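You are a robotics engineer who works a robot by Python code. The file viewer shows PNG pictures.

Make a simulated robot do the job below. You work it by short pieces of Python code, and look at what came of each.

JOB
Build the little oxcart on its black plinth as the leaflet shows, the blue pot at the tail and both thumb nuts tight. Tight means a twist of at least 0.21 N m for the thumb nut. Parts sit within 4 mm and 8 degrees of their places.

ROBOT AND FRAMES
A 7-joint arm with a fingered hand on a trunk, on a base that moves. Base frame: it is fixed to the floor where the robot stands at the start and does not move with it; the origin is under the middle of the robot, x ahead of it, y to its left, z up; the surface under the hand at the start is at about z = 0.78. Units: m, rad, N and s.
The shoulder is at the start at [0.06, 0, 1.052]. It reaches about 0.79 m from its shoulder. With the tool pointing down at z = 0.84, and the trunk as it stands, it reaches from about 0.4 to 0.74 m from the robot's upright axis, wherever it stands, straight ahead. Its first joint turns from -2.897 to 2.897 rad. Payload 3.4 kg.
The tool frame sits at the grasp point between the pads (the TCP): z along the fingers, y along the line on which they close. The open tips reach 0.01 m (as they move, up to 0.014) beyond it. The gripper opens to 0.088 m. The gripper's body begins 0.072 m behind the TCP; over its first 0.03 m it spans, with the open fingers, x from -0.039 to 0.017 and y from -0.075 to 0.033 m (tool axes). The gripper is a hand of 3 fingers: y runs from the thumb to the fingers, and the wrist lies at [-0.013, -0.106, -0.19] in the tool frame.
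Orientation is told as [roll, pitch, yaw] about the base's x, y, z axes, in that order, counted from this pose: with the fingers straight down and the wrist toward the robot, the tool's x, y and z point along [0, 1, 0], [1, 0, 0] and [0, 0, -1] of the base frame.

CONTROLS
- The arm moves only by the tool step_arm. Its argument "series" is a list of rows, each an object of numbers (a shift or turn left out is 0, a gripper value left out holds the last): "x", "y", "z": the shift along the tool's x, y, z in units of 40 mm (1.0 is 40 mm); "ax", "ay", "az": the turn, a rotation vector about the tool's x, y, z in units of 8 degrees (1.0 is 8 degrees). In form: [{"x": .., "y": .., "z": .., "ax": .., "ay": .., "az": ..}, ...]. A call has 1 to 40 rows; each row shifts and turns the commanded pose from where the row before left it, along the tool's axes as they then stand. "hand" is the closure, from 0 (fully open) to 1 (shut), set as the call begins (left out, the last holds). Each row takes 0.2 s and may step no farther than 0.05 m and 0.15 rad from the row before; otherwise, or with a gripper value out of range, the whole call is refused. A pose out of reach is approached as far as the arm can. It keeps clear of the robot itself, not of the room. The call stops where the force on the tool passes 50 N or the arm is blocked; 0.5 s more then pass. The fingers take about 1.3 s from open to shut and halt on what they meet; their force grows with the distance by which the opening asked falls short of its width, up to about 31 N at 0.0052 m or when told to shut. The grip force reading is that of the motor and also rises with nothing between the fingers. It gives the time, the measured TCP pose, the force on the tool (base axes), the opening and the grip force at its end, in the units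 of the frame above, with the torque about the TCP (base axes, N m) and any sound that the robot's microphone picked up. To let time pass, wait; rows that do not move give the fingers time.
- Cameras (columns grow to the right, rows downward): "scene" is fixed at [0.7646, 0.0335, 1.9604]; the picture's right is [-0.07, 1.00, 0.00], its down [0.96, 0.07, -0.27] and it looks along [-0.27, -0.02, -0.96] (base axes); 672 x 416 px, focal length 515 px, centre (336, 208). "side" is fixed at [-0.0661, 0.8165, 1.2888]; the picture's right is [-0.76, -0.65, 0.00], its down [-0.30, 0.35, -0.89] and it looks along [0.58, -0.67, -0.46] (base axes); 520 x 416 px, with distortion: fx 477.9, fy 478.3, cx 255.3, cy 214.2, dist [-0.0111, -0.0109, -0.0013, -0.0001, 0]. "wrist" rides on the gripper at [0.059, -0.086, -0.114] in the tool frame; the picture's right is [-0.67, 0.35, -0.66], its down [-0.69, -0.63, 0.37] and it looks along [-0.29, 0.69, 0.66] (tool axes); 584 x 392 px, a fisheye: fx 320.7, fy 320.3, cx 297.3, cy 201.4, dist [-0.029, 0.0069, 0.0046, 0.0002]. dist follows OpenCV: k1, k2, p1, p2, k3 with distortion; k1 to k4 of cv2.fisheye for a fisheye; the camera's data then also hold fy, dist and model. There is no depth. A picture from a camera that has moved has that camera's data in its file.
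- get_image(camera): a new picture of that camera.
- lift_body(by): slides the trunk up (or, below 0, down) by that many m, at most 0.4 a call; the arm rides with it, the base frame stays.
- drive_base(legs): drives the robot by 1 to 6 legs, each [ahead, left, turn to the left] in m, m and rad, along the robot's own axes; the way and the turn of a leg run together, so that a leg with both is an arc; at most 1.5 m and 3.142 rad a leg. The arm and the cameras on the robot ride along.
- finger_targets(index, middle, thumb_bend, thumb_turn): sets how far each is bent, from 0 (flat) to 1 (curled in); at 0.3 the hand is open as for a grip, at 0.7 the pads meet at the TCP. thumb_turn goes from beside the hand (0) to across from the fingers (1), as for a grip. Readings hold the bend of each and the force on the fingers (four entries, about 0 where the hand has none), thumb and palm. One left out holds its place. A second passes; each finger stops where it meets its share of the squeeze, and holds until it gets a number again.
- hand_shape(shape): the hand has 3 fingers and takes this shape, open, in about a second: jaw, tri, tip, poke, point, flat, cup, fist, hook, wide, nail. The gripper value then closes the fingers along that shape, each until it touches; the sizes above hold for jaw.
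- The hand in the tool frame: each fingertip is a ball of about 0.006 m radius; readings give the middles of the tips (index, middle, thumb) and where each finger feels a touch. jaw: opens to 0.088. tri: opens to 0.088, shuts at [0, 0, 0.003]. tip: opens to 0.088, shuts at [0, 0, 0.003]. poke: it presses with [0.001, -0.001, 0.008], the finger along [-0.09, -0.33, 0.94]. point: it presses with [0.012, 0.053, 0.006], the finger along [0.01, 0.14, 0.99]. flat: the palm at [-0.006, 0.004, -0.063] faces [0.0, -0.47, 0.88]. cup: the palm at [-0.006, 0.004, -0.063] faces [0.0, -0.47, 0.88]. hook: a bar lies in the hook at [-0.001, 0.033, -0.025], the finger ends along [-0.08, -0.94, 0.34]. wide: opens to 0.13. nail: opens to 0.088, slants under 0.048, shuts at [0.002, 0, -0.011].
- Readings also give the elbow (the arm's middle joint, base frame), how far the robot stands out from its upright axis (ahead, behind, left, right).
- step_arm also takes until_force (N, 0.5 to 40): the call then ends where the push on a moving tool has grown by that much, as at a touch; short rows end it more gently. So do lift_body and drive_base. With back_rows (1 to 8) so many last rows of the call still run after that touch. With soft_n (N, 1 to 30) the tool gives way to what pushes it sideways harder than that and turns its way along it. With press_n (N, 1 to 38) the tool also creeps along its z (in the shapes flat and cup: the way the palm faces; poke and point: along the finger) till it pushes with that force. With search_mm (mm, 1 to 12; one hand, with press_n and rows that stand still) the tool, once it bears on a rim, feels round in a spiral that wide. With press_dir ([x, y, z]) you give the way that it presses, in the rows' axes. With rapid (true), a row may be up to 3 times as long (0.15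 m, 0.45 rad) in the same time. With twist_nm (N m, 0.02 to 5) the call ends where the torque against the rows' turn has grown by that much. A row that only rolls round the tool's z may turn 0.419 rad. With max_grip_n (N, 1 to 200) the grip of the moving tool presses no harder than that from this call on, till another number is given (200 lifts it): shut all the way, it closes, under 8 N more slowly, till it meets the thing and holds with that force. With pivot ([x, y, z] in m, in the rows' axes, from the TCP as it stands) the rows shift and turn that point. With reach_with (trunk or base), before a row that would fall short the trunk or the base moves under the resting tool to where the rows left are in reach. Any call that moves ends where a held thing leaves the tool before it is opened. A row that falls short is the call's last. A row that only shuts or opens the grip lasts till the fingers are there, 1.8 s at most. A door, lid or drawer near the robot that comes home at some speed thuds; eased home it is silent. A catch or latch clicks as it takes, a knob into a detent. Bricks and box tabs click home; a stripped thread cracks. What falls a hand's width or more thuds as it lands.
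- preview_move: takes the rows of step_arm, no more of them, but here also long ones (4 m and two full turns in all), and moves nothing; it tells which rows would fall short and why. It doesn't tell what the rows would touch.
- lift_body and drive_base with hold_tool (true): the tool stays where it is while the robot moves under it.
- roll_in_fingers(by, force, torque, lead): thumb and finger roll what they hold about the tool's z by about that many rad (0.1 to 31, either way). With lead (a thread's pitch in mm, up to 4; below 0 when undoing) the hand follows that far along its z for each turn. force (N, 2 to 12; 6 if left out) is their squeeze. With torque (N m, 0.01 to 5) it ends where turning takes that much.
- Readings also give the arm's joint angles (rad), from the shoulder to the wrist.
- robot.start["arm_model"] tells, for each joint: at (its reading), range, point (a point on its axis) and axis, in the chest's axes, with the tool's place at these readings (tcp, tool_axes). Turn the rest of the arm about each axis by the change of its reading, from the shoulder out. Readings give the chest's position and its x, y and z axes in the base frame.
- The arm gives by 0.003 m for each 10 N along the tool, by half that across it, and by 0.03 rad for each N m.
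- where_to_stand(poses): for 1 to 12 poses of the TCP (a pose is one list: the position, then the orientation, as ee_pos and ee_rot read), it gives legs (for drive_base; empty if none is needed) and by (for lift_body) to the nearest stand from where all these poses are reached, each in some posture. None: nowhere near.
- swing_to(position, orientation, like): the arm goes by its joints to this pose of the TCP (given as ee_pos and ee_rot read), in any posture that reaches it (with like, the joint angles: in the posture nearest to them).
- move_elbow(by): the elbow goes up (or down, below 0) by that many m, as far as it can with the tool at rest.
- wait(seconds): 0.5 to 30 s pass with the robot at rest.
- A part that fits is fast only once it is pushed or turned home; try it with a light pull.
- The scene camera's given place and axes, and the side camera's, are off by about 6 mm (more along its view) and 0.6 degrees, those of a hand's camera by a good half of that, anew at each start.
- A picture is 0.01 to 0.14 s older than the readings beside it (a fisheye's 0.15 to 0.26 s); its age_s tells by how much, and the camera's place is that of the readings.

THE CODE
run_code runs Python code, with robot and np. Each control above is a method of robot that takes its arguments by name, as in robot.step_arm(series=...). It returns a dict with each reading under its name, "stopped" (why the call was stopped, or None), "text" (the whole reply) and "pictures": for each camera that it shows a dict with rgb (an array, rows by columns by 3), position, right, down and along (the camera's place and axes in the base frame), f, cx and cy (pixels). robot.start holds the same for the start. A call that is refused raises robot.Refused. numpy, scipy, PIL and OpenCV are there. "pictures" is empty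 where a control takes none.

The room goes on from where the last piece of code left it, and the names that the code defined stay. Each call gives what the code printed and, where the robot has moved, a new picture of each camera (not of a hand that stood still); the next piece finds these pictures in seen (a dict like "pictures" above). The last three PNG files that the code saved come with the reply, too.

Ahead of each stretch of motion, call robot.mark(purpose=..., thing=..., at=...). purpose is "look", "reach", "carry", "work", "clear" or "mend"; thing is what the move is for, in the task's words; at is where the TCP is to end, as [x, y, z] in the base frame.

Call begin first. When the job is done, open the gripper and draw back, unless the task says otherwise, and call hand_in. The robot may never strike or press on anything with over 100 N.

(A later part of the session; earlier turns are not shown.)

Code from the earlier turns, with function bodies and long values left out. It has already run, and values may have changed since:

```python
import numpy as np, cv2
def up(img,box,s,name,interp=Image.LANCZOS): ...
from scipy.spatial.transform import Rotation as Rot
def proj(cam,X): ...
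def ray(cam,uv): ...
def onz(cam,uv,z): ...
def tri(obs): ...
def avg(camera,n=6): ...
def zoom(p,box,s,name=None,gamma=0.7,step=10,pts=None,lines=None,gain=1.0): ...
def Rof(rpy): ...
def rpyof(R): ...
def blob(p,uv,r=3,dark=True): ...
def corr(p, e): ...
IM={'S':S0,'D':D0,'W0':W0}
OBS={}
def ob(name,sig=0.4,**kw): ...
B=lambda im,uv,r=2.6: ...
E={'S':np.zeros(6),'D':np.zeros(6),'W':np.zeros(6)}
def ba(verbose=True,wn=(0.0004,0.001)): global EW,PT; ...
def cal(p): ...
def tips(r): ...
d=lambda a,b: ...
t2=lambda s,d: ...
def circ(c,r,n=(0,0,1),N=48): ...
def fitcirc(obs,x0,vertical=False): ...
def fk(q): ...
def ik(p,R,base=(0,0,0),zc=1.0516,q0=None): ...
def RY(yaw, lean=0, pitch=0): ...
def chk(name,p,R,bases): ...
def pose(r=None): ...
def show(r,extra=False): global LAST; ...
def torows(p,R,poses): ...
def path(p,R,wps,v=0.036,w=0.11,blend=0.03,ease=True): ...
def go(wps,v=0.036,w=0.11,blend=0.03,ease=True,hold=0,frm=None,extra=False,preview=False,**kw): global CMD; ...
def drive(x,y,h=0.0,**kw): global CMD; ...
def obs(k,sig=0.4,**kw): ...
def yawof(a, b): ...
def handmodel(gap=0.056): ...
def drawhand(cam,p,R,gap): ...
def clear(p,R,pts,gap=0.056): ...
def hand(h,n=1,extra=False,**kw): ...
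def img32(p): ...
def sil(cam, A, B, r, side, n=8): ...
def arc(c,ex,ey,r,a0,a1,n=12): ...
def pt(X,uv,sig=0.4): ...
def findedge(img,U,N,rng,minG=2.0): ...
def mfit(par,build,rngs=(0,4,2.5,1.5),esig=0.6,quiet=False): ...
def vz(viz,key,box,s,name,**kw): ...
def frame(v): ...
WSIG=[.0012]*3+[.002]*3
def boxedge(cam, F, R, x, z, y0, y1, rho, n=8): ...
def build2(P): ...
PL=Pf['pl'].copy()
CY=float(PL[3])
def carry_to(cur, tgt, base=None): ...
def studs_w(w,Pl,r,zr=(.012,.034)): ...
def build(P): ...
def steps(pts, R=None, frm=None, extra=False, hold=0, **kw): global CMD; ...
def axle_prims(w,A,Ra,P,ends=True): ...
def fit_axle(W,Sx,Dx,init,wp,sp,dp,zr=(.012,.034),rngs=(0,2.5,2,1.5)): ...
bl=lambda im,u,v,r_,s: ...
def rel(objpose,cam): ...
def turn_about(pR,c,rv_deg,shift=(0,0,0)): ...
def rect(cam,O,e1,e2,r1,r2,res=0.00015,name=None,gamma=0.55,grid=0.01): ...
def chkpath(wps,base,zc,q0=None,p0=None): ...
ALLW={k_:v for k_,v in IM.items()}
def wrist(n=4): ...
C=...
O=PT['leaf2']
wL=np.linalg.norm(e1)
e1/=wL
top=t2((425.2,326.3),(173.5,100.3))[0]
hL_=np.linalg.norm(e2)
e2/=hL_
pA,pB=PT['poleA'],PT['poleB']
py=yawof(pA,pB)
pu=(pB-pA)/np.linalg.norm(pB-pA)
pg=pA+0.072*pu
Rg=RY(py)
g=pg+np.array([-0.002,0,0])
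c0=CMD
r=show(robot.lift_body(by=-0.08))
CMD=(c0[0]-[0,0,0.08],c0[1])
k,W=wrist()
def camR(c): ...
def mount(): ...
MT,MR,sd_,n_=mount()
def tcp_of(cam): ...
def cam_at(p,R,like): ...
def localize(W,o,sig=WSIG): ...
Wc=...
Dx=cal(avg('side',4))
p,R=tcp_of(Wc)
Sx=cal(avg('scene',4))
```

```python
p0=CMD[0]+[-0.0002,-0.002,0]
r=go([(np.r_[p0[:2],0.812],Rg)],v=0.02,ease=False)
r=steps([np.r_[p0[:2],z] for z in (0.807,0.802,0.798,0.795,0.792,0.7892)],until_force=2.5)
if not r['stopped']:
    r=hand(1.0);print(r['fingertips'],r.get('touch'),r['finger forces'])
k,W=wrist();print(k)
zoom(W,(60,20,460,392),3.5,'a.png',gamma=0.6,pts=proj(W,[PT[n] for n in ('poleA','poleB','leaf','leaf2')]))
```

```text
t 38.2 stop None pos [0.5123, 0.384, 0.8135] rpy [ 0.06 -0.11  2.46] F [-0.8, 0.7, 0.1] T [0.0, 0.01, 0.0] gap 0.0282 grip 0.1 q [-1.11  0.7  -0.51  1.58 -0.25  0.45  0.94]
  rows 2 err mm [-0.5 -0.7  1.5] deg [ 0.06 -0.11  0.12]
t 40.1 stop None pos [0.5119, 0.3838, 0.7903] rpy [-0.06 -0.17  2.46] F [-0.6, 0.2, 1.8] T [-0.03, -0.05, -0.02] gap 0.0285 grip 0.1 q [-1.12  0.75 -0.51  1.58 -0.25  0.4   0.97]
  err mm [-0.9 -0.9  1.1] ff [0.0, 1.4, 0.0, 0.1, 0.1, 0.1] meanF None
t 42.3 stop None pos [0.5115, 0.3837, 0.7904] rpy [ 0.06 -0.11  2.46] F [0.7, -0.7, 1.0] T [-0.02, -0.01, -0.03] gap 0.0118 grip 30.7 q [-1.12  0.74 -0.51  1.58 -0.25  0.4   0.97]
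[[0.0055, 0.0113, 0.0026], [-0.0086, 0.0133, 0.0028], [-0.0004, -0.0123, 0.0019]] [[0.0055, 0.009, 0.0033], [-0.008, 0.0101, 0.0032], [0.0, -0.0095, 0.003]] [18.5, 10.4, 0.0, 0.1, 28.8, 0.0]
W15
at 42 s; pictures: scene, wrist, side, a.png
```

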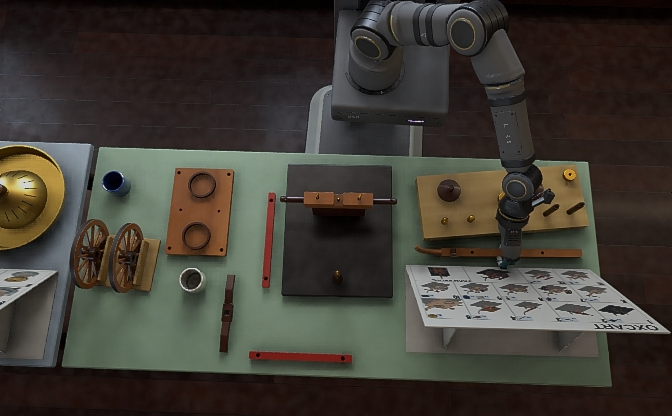

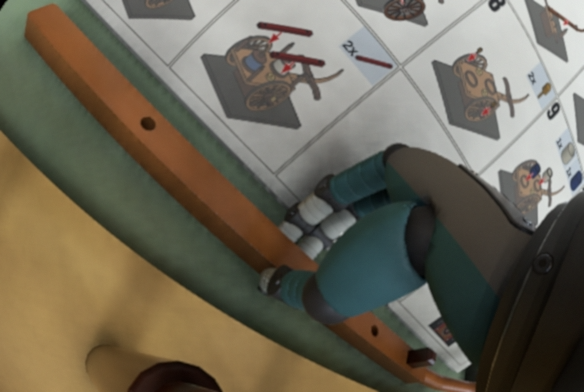

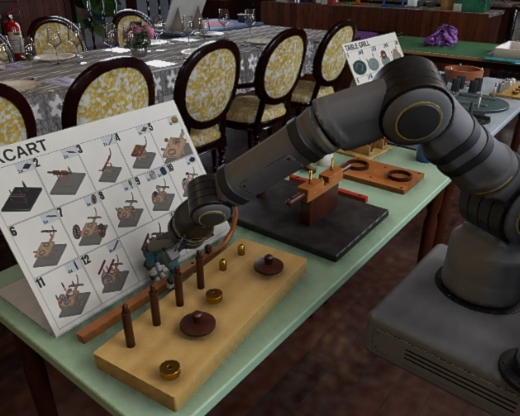

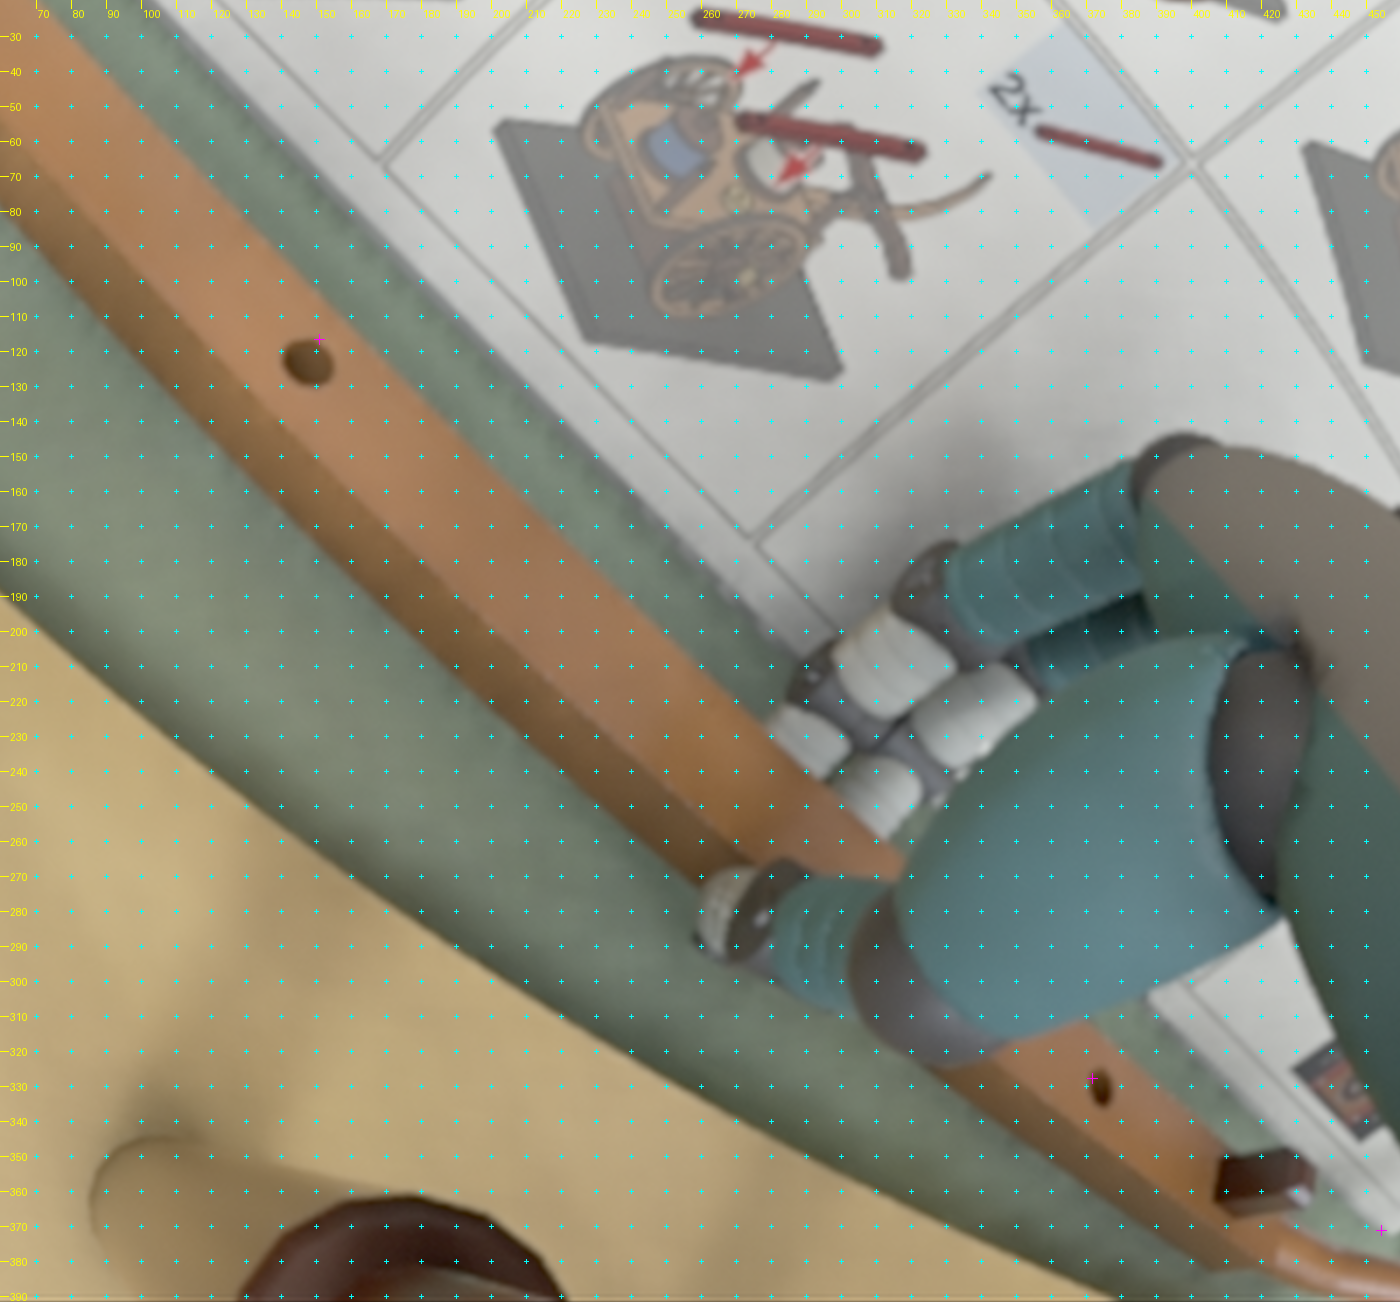

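```python
def seg(a,b,n=20): return np.linspace(np.array(a,float),np.array(b,float),n)
leafpts=np.array([O+a_*e1-b_*e2 for a_ in np.linspace(0,wL,60) for b_ in np.linspace(0,hL_,45)])
stakepts=np.vstack([seg(PT[n],PT[n]-[0,0,0.07]) for n in ('st1t','st2t','st3t','st4t')])
Pl,Rp=frame(np.r_[PL[:3],0,0,PL[3]]);studpts=np.vstack([seg(Pl(0,y,0.03),Pl(0,y,0.058)) for y in (.045,-.045)])
polepts=np.vstack([seg((0.178,0,0.004),(-0.141,0,0.004),60),seg((-0.141,0,0.004),(-0.19,0,-0.03)),seg((-0.19,0,-0.03),(-0.205,0,-0.08))])
from scipy.spatial import cKDTree
def sweep(ps,pts,obst):
    T_={n:cKDTree(o) for n,o in obst.items()}
    return {n:[int(1000*t.query(p+pts@R.T)[0].min()) for p,R in ps] for n,t in T_.items()}
hov=Pl(0.088,0,0);hov[2]=0.914;Rh=RY(CY+90)
p0=CMD[0]
wps=[(p0+[-0.001,0,0.05],Rg),((0.507,0.375,0.945),Rg),((0.51,0.2,0.96),RY(28)),(hov+[0,0,0.042],Rh),(hov,Rh)]
ps=go(wps,v=0.035,w=0.10,blend=0.025,preview=True)
print(sweep(ps,polepts,dict(leaf=leafpts,stake=stakepts,stud=studpts)))
robot.mark(purpose='carry',thing='pole',at=[float(hov[0]),float(hov[1]),0.888])
r=go(wps,v=0.035,w=0.10,blend=0.025,hold=1)
k,W=wrist();Sx=cal(avg('scene',6));Dx=cal(avg('side',6));print(k,r['fingertips'])
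zoom(W,(0,0,480,392),3.2,'a.png',gamma=0.6,pts=proj(W,[Pl(0,0,.026),Pl(.16,0,.0335),Pl(0,.045,.058),Pl(0,-.045,.058)]))
zoom(Sx,(285,145,395,340),7,'b.png',gamma=0.6)
zoom(Dx,(205,105,385,230),8.5,'c.png',gamma=0.6)
```

```text
24 every row is in reach
fingertips at the last pose, as now bent (base frame): [[0.521, 0.022, 0.911], [0.535, 0.024, 0.911], [0.529, -0.002, 0.912]]
{'leaf': [34, 48, 66, 84, 102, 107, 99, 93, 93, 97, 101, 101, 103, 106, 110, 116, 122, 129, 136, 143, 148, 153, 154, 154], 'stake': [80, 78, 77, 76, 86, 94, 87, 79, 74, 73, 81, 96, 116, 140, 166, 194, 223, 253, 284, 313, 340, 364, 368, 367], 'stud': [154, 153, 153, 157, 161, 153, 145, 144, 142, 141, 140, 138, 134, 125, 114, 99, 83, 65, 47, 34, 34, 46, 45, 45]}
t 47.7 stop None pos [0.5274, 0.0082, 0.9141] rpy [ 0.   -0.23 93.16] F [0.0, 0.5, -0.5] T [0.02, 0.05, 0.01] gap 0.0119 grip 30.7 q [ 0.12  0.72 -0.35  1.12  0.8   1.67 -2.11]
  rows 25 err mm [-0.7 -1.7  0.1] deg [0.23 0.01 0.02]
W16 [[0.0055, 0.0113, 0.0026], [-0.0086, 0.0133, 0.0028], [0.0014, -0.0116, 0.0022]]
at 48 s; pictures: scene, wrist, side, a.png, b.png, c.png
```

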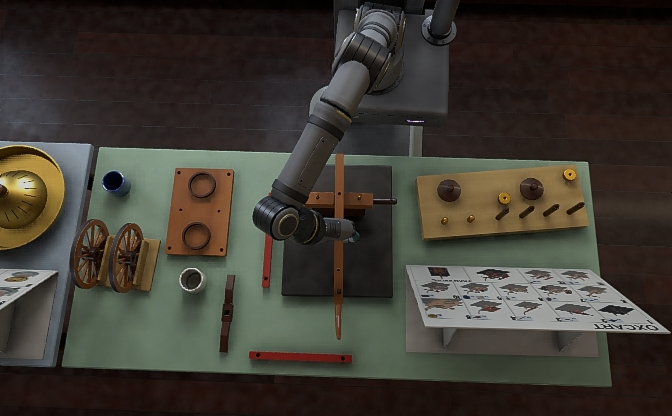

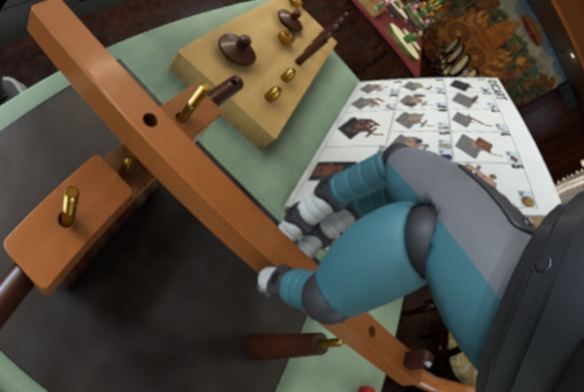

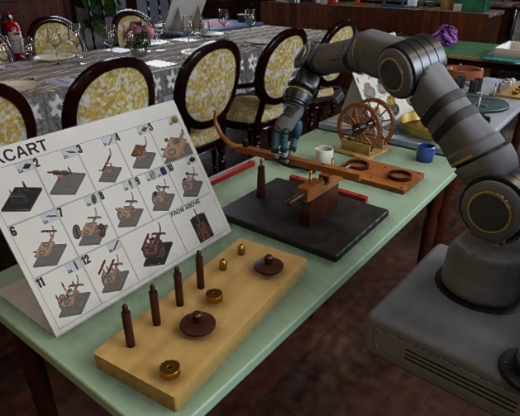

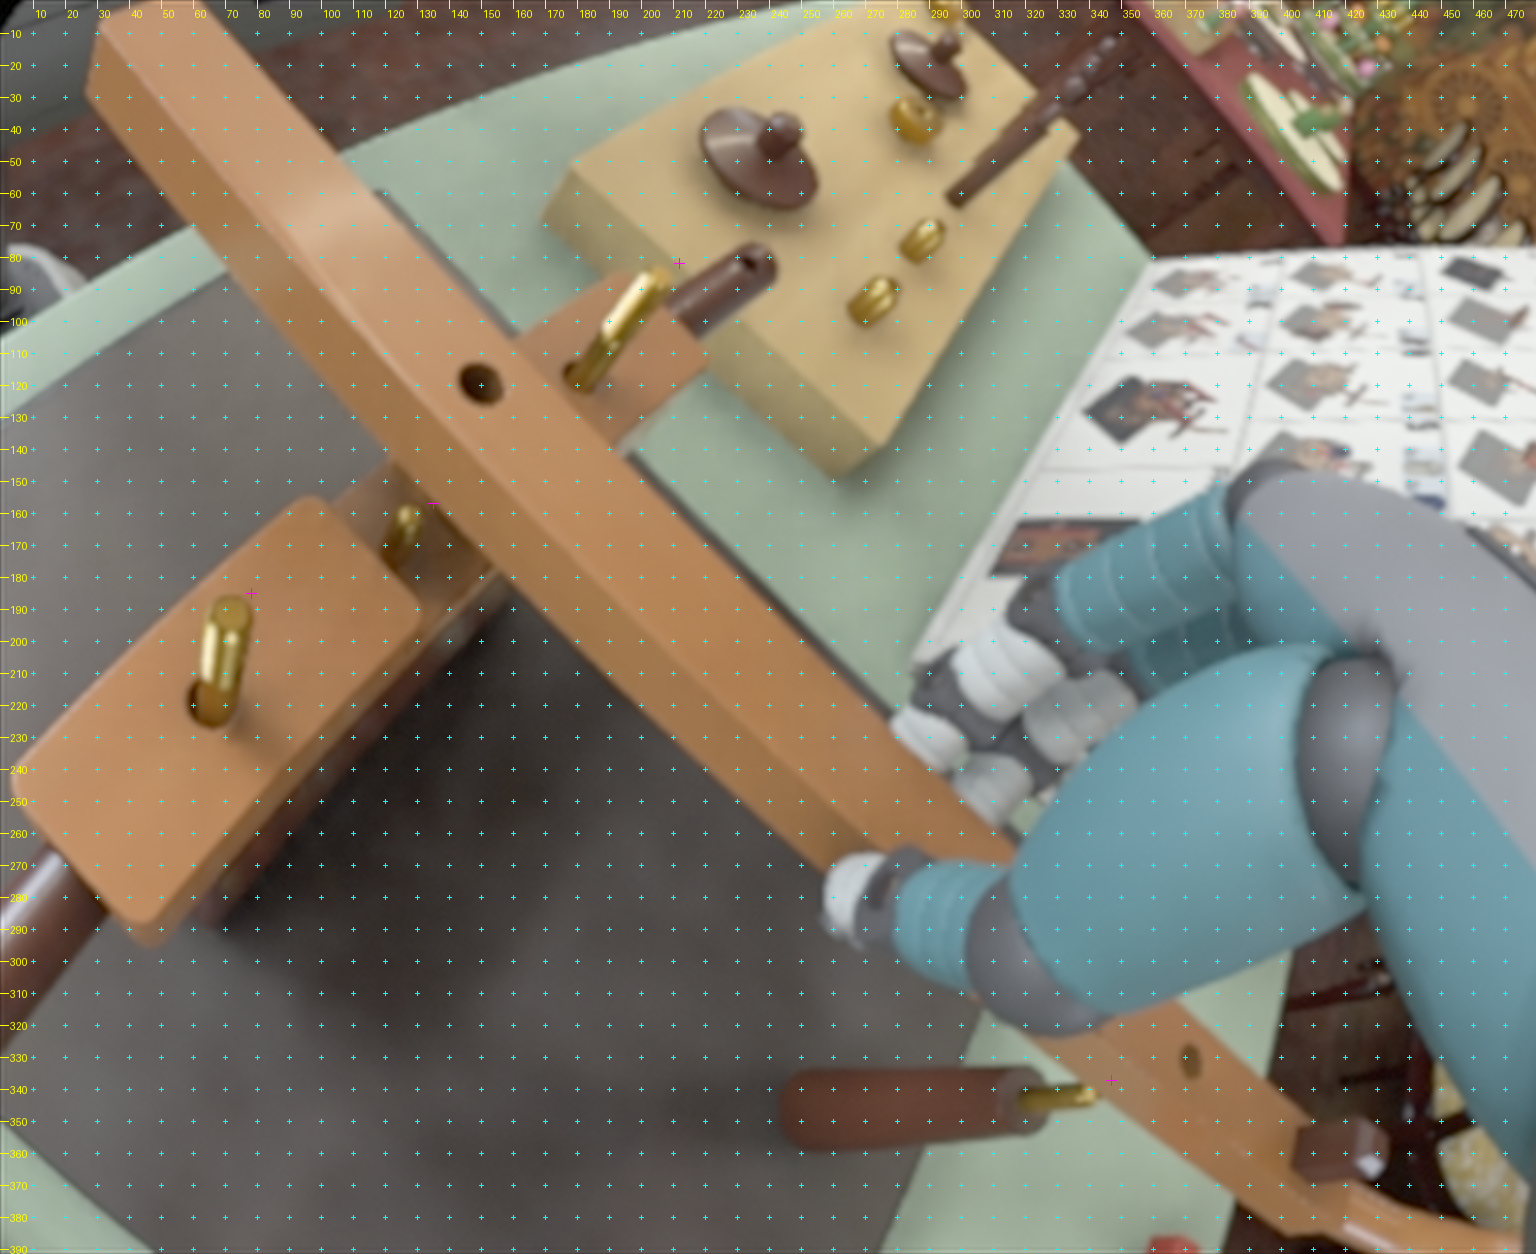

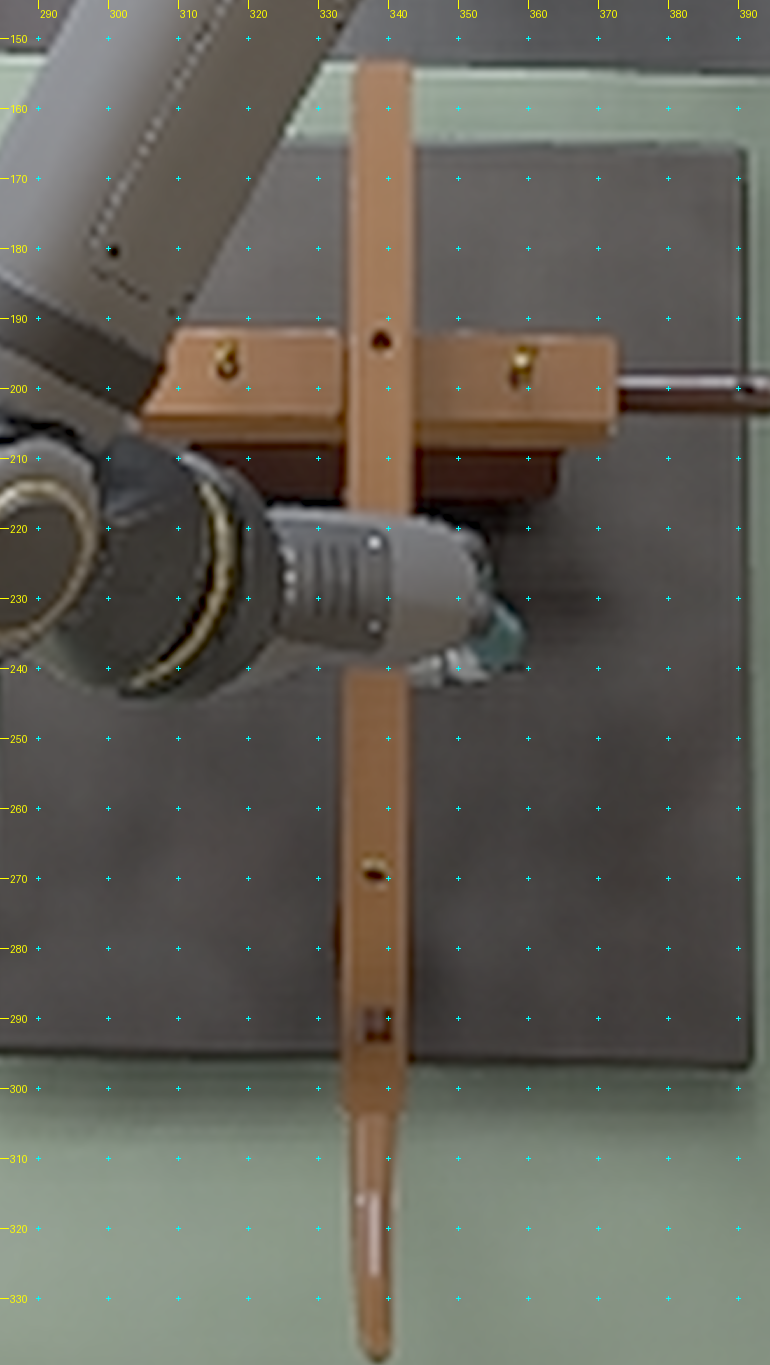

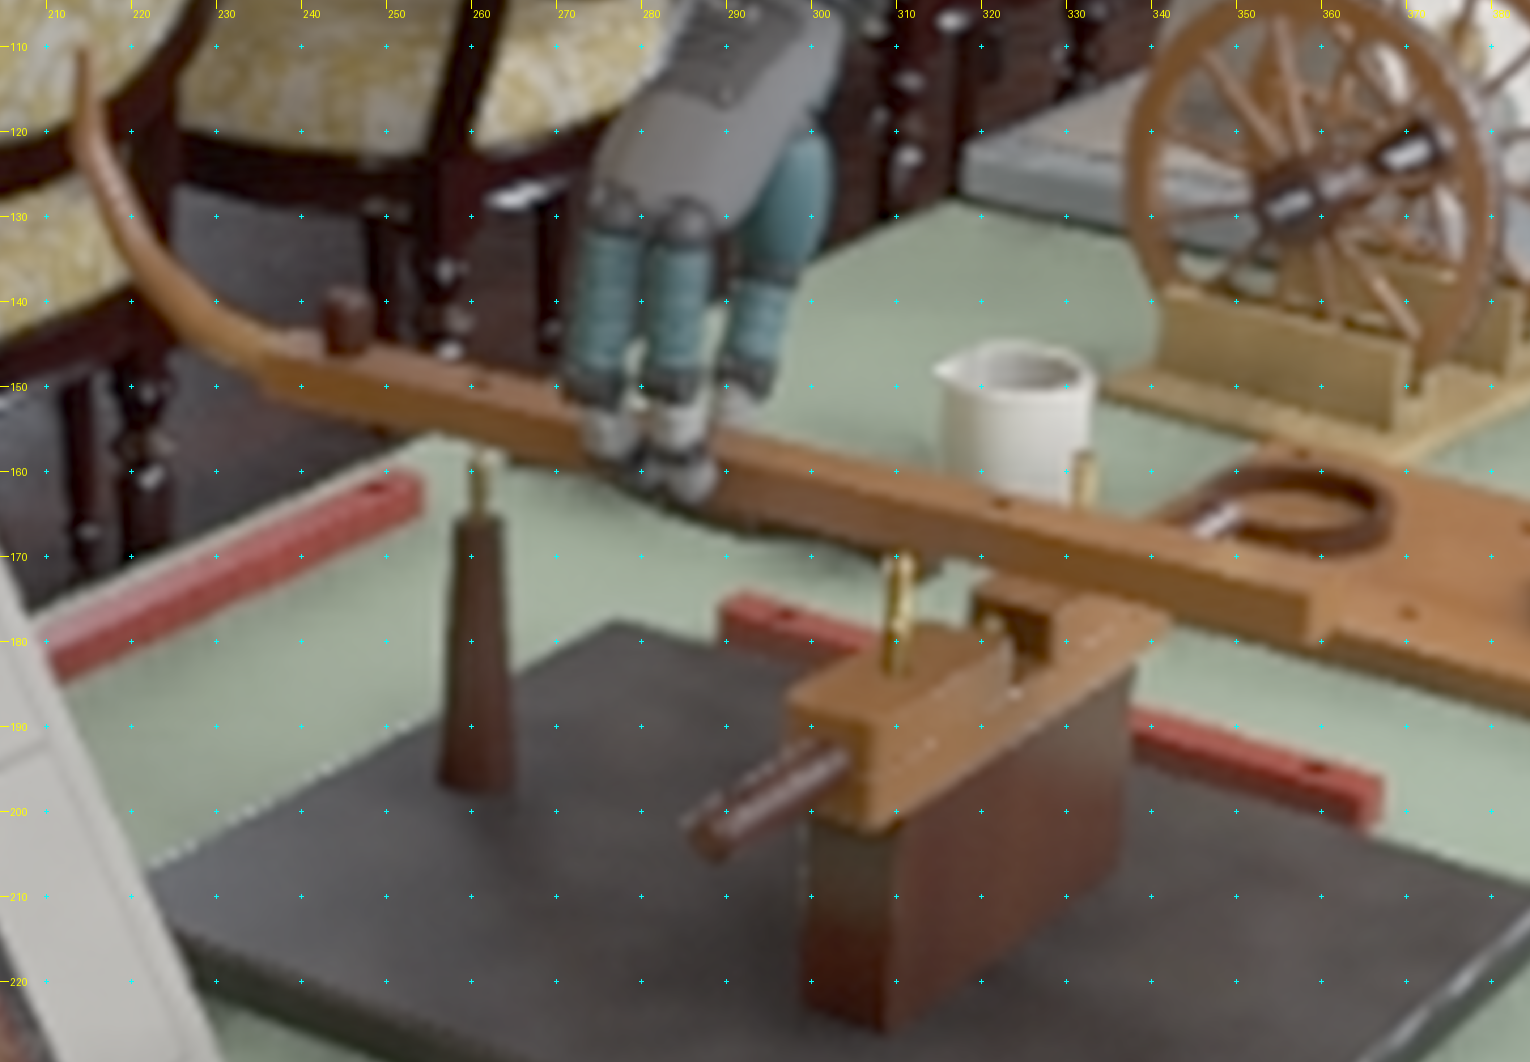

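```python
def ln(cam,F,R,a,b,out,rho=0.001,n=8):
    # rounded edge from a to b (object coordinates of the sharp edge); out: signs of the outside
    o=np.array(out,float);return sil(cam,F(*(np.array(a)-rho*o)),F(*(np.array(b)-rho*o)),rho,R@o,n)
W16=W
def build(P):
    w=corr(W16,P['w']);F,Rf=frame(P['po']);hw,h=P['hw'],P['h'];Z=np.array([0,0,1.]);c1=np.array(P['c1']);c2=np.array(P['c2'])
    Pl,Rp=frame(np.r_[P['pl'][:3],0,0,P['pl'][3]])
    pw=[pt(F(0,0,h),blob(W16,(149.7,119.3),9),.5),pt(F(.16,0,h),blob(W16,(371.5,331),7),.6),
        ln(w,F,Rf,(-.08,hw,h),(-.01,hw,h),(0,1,1)),ln(w,F,Rf,(.03,hw,h),(.065,hw,h),(0,1,1)),ln(w,F,Rf,(-.08,-hw,0),(-.02,-hw,0),(0,-1,-1)),ln(w,F,Rf,(.02,-hw,0),(.075,-hw,0),(0,-1,-1)),
        ln(w,F,Rf,(.17,-hw,0),(.21,-hw,0),(0,-1,-1)),ln(w,F,Rf,(.155,hw,h),(.185,hw,h),(0,1,1),n=5),
        pt(c1,(127.3,160.5),0.8),pt(c2,(341.5,341.8),0.8),pt(Pl(0,-.045,P['zs']),(71.7,191.3),0.7),pt(Pl(0,.045,P['zs']),(205.5,86),0.8)]
    for s in (1,-1): pw+=[sil(w,c2-Z*.004,c2-Z*.012,P['rp'],s,3),sil(w,c2-Z*.025,c2-Z*.085,(P['ra'],P['rb']),s,6),sil(w,Pl(0,-.045,.040),Pl(0,-.045,.052),.0029,s,3),sil(w,Pl(0,.045,.034),Pl(0,.045,.052),.0029,s,4)]
    ps=[pt(F(0,0,h),blob(Sx,(338.9,193.1),2.5),.25),pt(F(.16,0,h),(338,269.2),.5),pt(c1,(337.85,198.3),.4),pt(c2,(336.8,271.3),.4)]
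    for s in (1,-1): ps+=[ln(Sx,F,Rf,(-.06,s*hw,h),(-.02,s*hw,h),(0,s,1),n=5),ln(Sx,F,Rf,(.11,s*hw,h),(.155,s*hw,h),(0,s,1),n=5)]
    pd=[pt(F(0,0,h),(322.4,163.7),.4),pt(F(.16,0,h),(261.1,149.6),.4),pt(c1,(321.3,177.6),.5),pt(c2,(261.1,158.3),.5),pt(Pl(0,.045,P['zs']),(310.4,169.8),.5),pt(Pl(0,-.045,P['zs']),(332.1,158.2),.5)]
    return [('W',w,pw),('S',Sx,ps),('D',Dx,pd)]
par=dict(w=([-.002,0,0,0,0,0],[.002]*3+[.003]*3),po=([0.440,0.006,0.903,0,0,3.1],[.004,.004,.004,3,3,3]),hw=(.009,.0005),h=(.015,.001),pl=(PL,[.0007,.0007,.001,.2]),zs=(.057,.001),
   c1=(Pl(0,0,.026),[.001,.001,.002]),c2=(Pl(.16,0,.033),[.001,.001,.002]),rp=(.0026,.0005),ra=(.0075,.001),rb=(.0105,.001))
Pp,viz=mfit(par,build,rngs=(0,2.5,2,1.5))
F,Rf=frame(Pp['po']);print('B',(F(0,0,0)-Pp['c1'])*1000,'A',(F(.16,0,0)-Pp['c2'])*1000, 'pin dist',np.linalg.norm((Pp['c1']-Pp['c2'])[:2]))
vz(viz,'W',(0,0,480,392),3.2,'a.png')
p,R=tcp_of(corr(W16,Pp['w']));print('tcp',p,'vs cmd',(p-CMD[0])*1000)
```

```text
W [[-0.0, -0.1], [-0.0, 0.3], -0.01, -0.11, 0.02, 0.14, -0.33, 0.34, [0.5, 0.0], [0.3, -0.6], [0.1, -0.0], [0.5, -0.1], -0.02, 0.07, -0.09, -0.02, -0.06, 0.08, 0.03, 0.02]
S [[-0.1, -0.0], [0.1, -0.3], [0.1, -0.1], [-0.3, 0.2], -0.05, 0.21, 0.19, 0.16]
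D [[-0.3, -0.3], [-0.0, -0.2], [-0.1, 0.1], [0.2, 0.1], [0.1, 0.7], [0.0, -0.2]]
  w [ 0.0014 -0.001   0.0012  0.      0.0019  0.0003] +- [0.0006 0.0005 0.0005 0.0021 0.0027 0.0022]
  po [0.4383 0.006  0.906  1.7774 1.2909 3.7377] +- [0.0003 0.0005 0.0008 1.706  0.2206 0.1273]
  hw 0.0093 +- 0.0002
  h 0.0147 +- 0.0006
  pl [0.4404 0.0046 0.8618 3.1298] +- [0.0003 0.0004 0.0008 0.1329]
  zs 0.0566 +- 0.0008
  c1 [0.4396 0.0037 0.887 ] +- [0.0004 0.0005 0.0008]
  c2 [0.6002 0.0129 0.8938] +- [0.0005 0.0004 0.0007]
  rp 0.0028 +- 0.0002
  ra 0.0079 +- 0.0002
  rb 0.0112 +- 0.0002
B [-1.3533  2.316  18.9797] A [-2.2757  3.5569  8.6132] pin dist 0.16080426513646015
tcp [0.5274 0.011  0.915 ] vs cmd [-0.6797  1.1706  1.0134]
at 48 s; pictures: a.png
```

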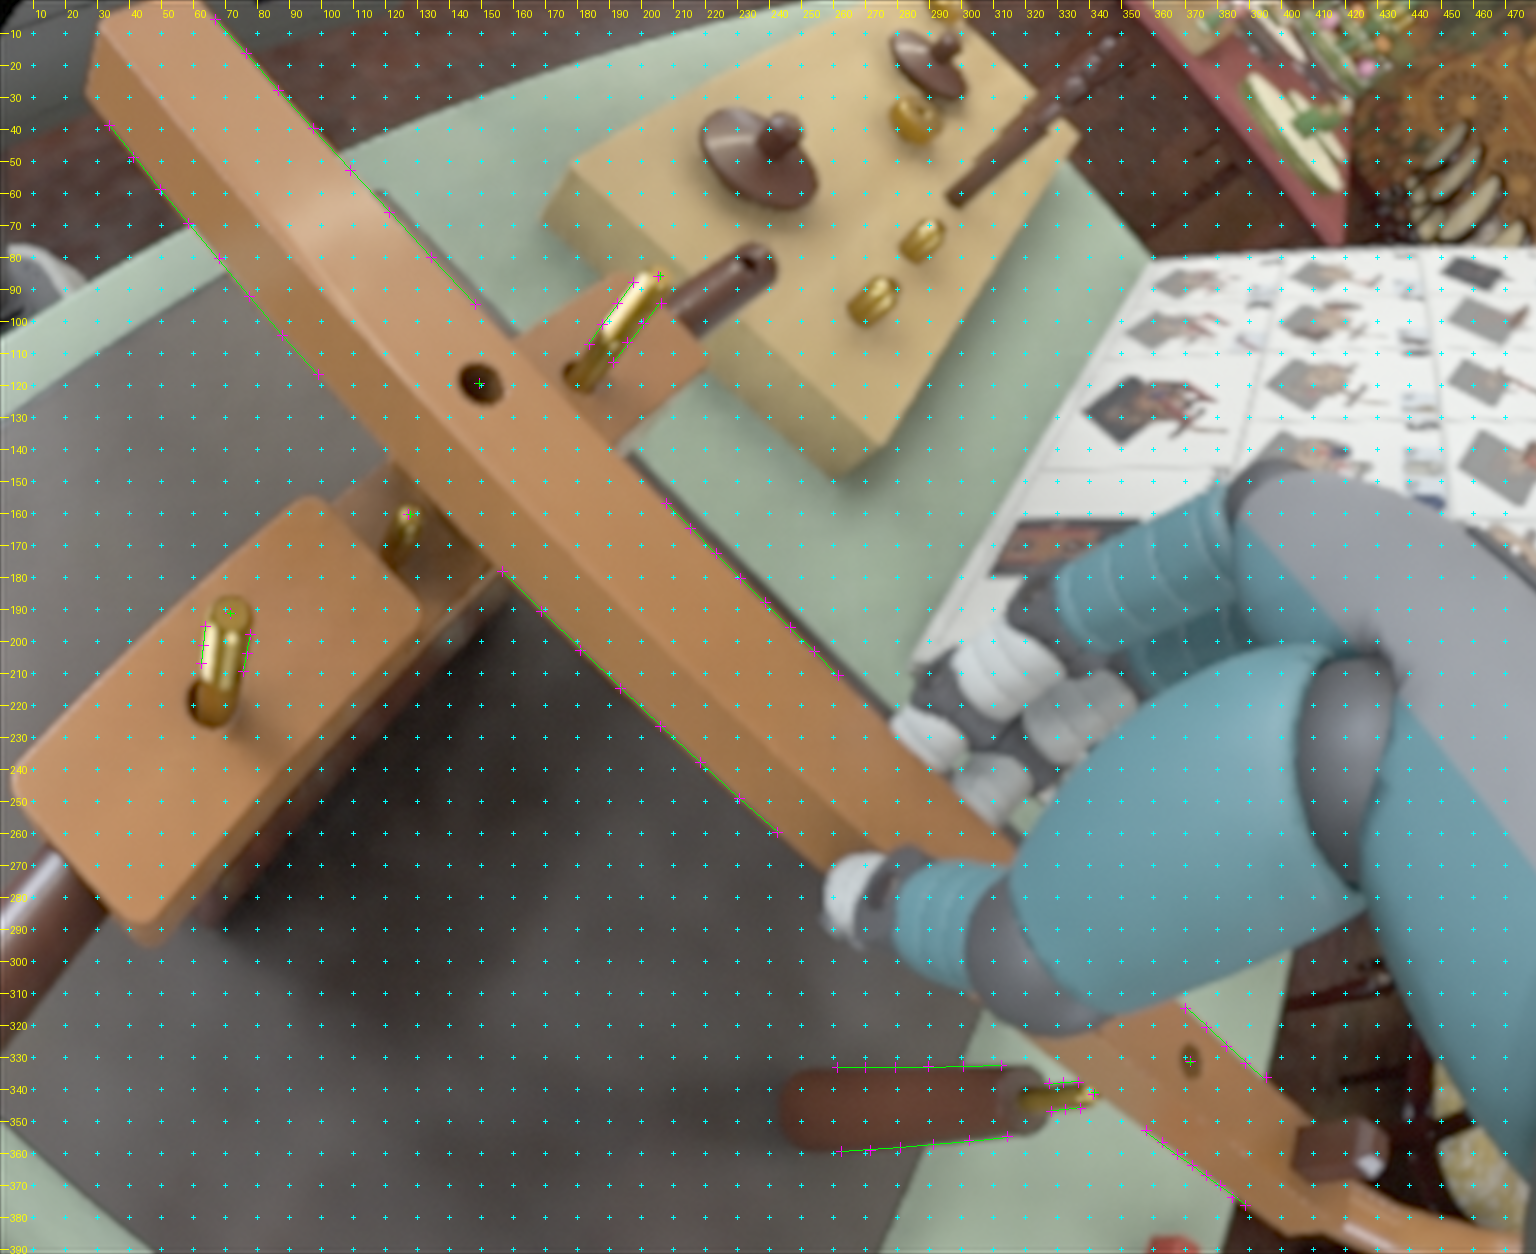

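```python
c1,c2=Pp['c1'].copy(),Pp['c2'].copy();yw=np.degrees(np.arctan2(*(c2-c1)[[1,0]]));m=(c1+c2)/2;uu=np.array([np.cos(np.radians(yw)),np.sin(np.radians(yw)),0])
tgt=np.r_[(m-0.08*uu)[:2],0.8968,0,0,yw];cur=Pp['po'].copy();cur[3]=0.5;cur[1]-=0.0003
r=go([carry_to(cur,tgt)],v=0.004,w=0.02,hold=2)
k,W=wrist();Sx=cal(avg('scene',6));Dx=cal(avg('side',6));print(k)
W17=W
def pole_build(W,Sx,Dx,wp,sp,dp,post=True):
  def build(P):
    P={**Pp,**P};w=corr(W,P['w']);F,Rf=frame(P['po']);hw,h=P['hw'],P['h'];Z=np.array([0,0,1.]);Pl,Rp=frame(np.r_[P['pl'][:3],0,0,P['pl'][3]])
    X={'B':F(0,0,h),'A':F(.16,0,h),'c1':c1,'c2':c2,'sR':Pl(0,-.045,P['zs']),'sL':Pl(0,.045,P['zs'])}
    mk=lambda o:[pt(X[n],v[:2],v[2]) for n,v in o.items()]
    pw=mk(wp)+[ln(w,F,Rf,(-.08,hw,h),(-.01,hw,h),(0,1,1)),ln(w,F,Rf,(.03,hw,h),(.065,hw,h),(0,1,1)),ln(w,F,Rf,(-.08,-hw,0),(-.025,-hw,0),(0,-1,-1)),ln(w,F,Rf,(.025,-hw,0),(.075,-hw,0),(0,-1,-1)),
        ln(w,F,Rf,(.18,-hw,0),(.21,-hw,0),(0,-1,-1)),ln(w,F,Rf,(.155,hw,h),(.185,hw,h),(0,1,1),n=5)]
    for s in (1,-1): pw+=[sil(w,c2-Z*.025,c2-Z*.085,(P['ra'],P['rb']),s,6),sil(w,Pl(0,-.045,.040),Pl(0,-.045,.052),.0029,s,3),sil(w,Pl(0,.045,.034),Pl(0,.045,.052),.0029,s,4)]
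    ps=mk(sp)
    for s in (1,-1): ps+=[ln(Sx,F,Rf,(-.06,s*hw,h),(-.02,s*hw,h),(0,s,1),n=5),ln(Sx,F,Rf,(.11,s*hw,h),(.155,s*hw,h),(0,s,1),n=5)]
    return [('W',w,pw),('S',Sx,ps),('D',Dx,mk(dp))]
  return build
zoom(W,(0,0,480,392),3.2,'a.png',gamma=0.6)
zoom(Sx,(315,175,365,300),10,'b.png',gamma=0.6)
zoom(Dx,(235,135,345,200),13,'c.png',gamma=0.6)
```

```text
t 48.9 stop None pos [0.5303, 0.0068, 0.9082] rpy [-1.43  0.46 92.59] F [1.6, -0.3, -2.0] T [0.0, 0.03, -0.01] gap 0.0119 grip 31.2 q [ 0.12  0.71 -0.35  1.16  0.8   1.62 -2.14]
  rows 6 err mm [ 0.6 -0.4  1.4] deg [ 0.03 -0.13 -0.09]
W17
at 49 s; pictures: scene, wrist, side, a.png, b.png, c.png
```

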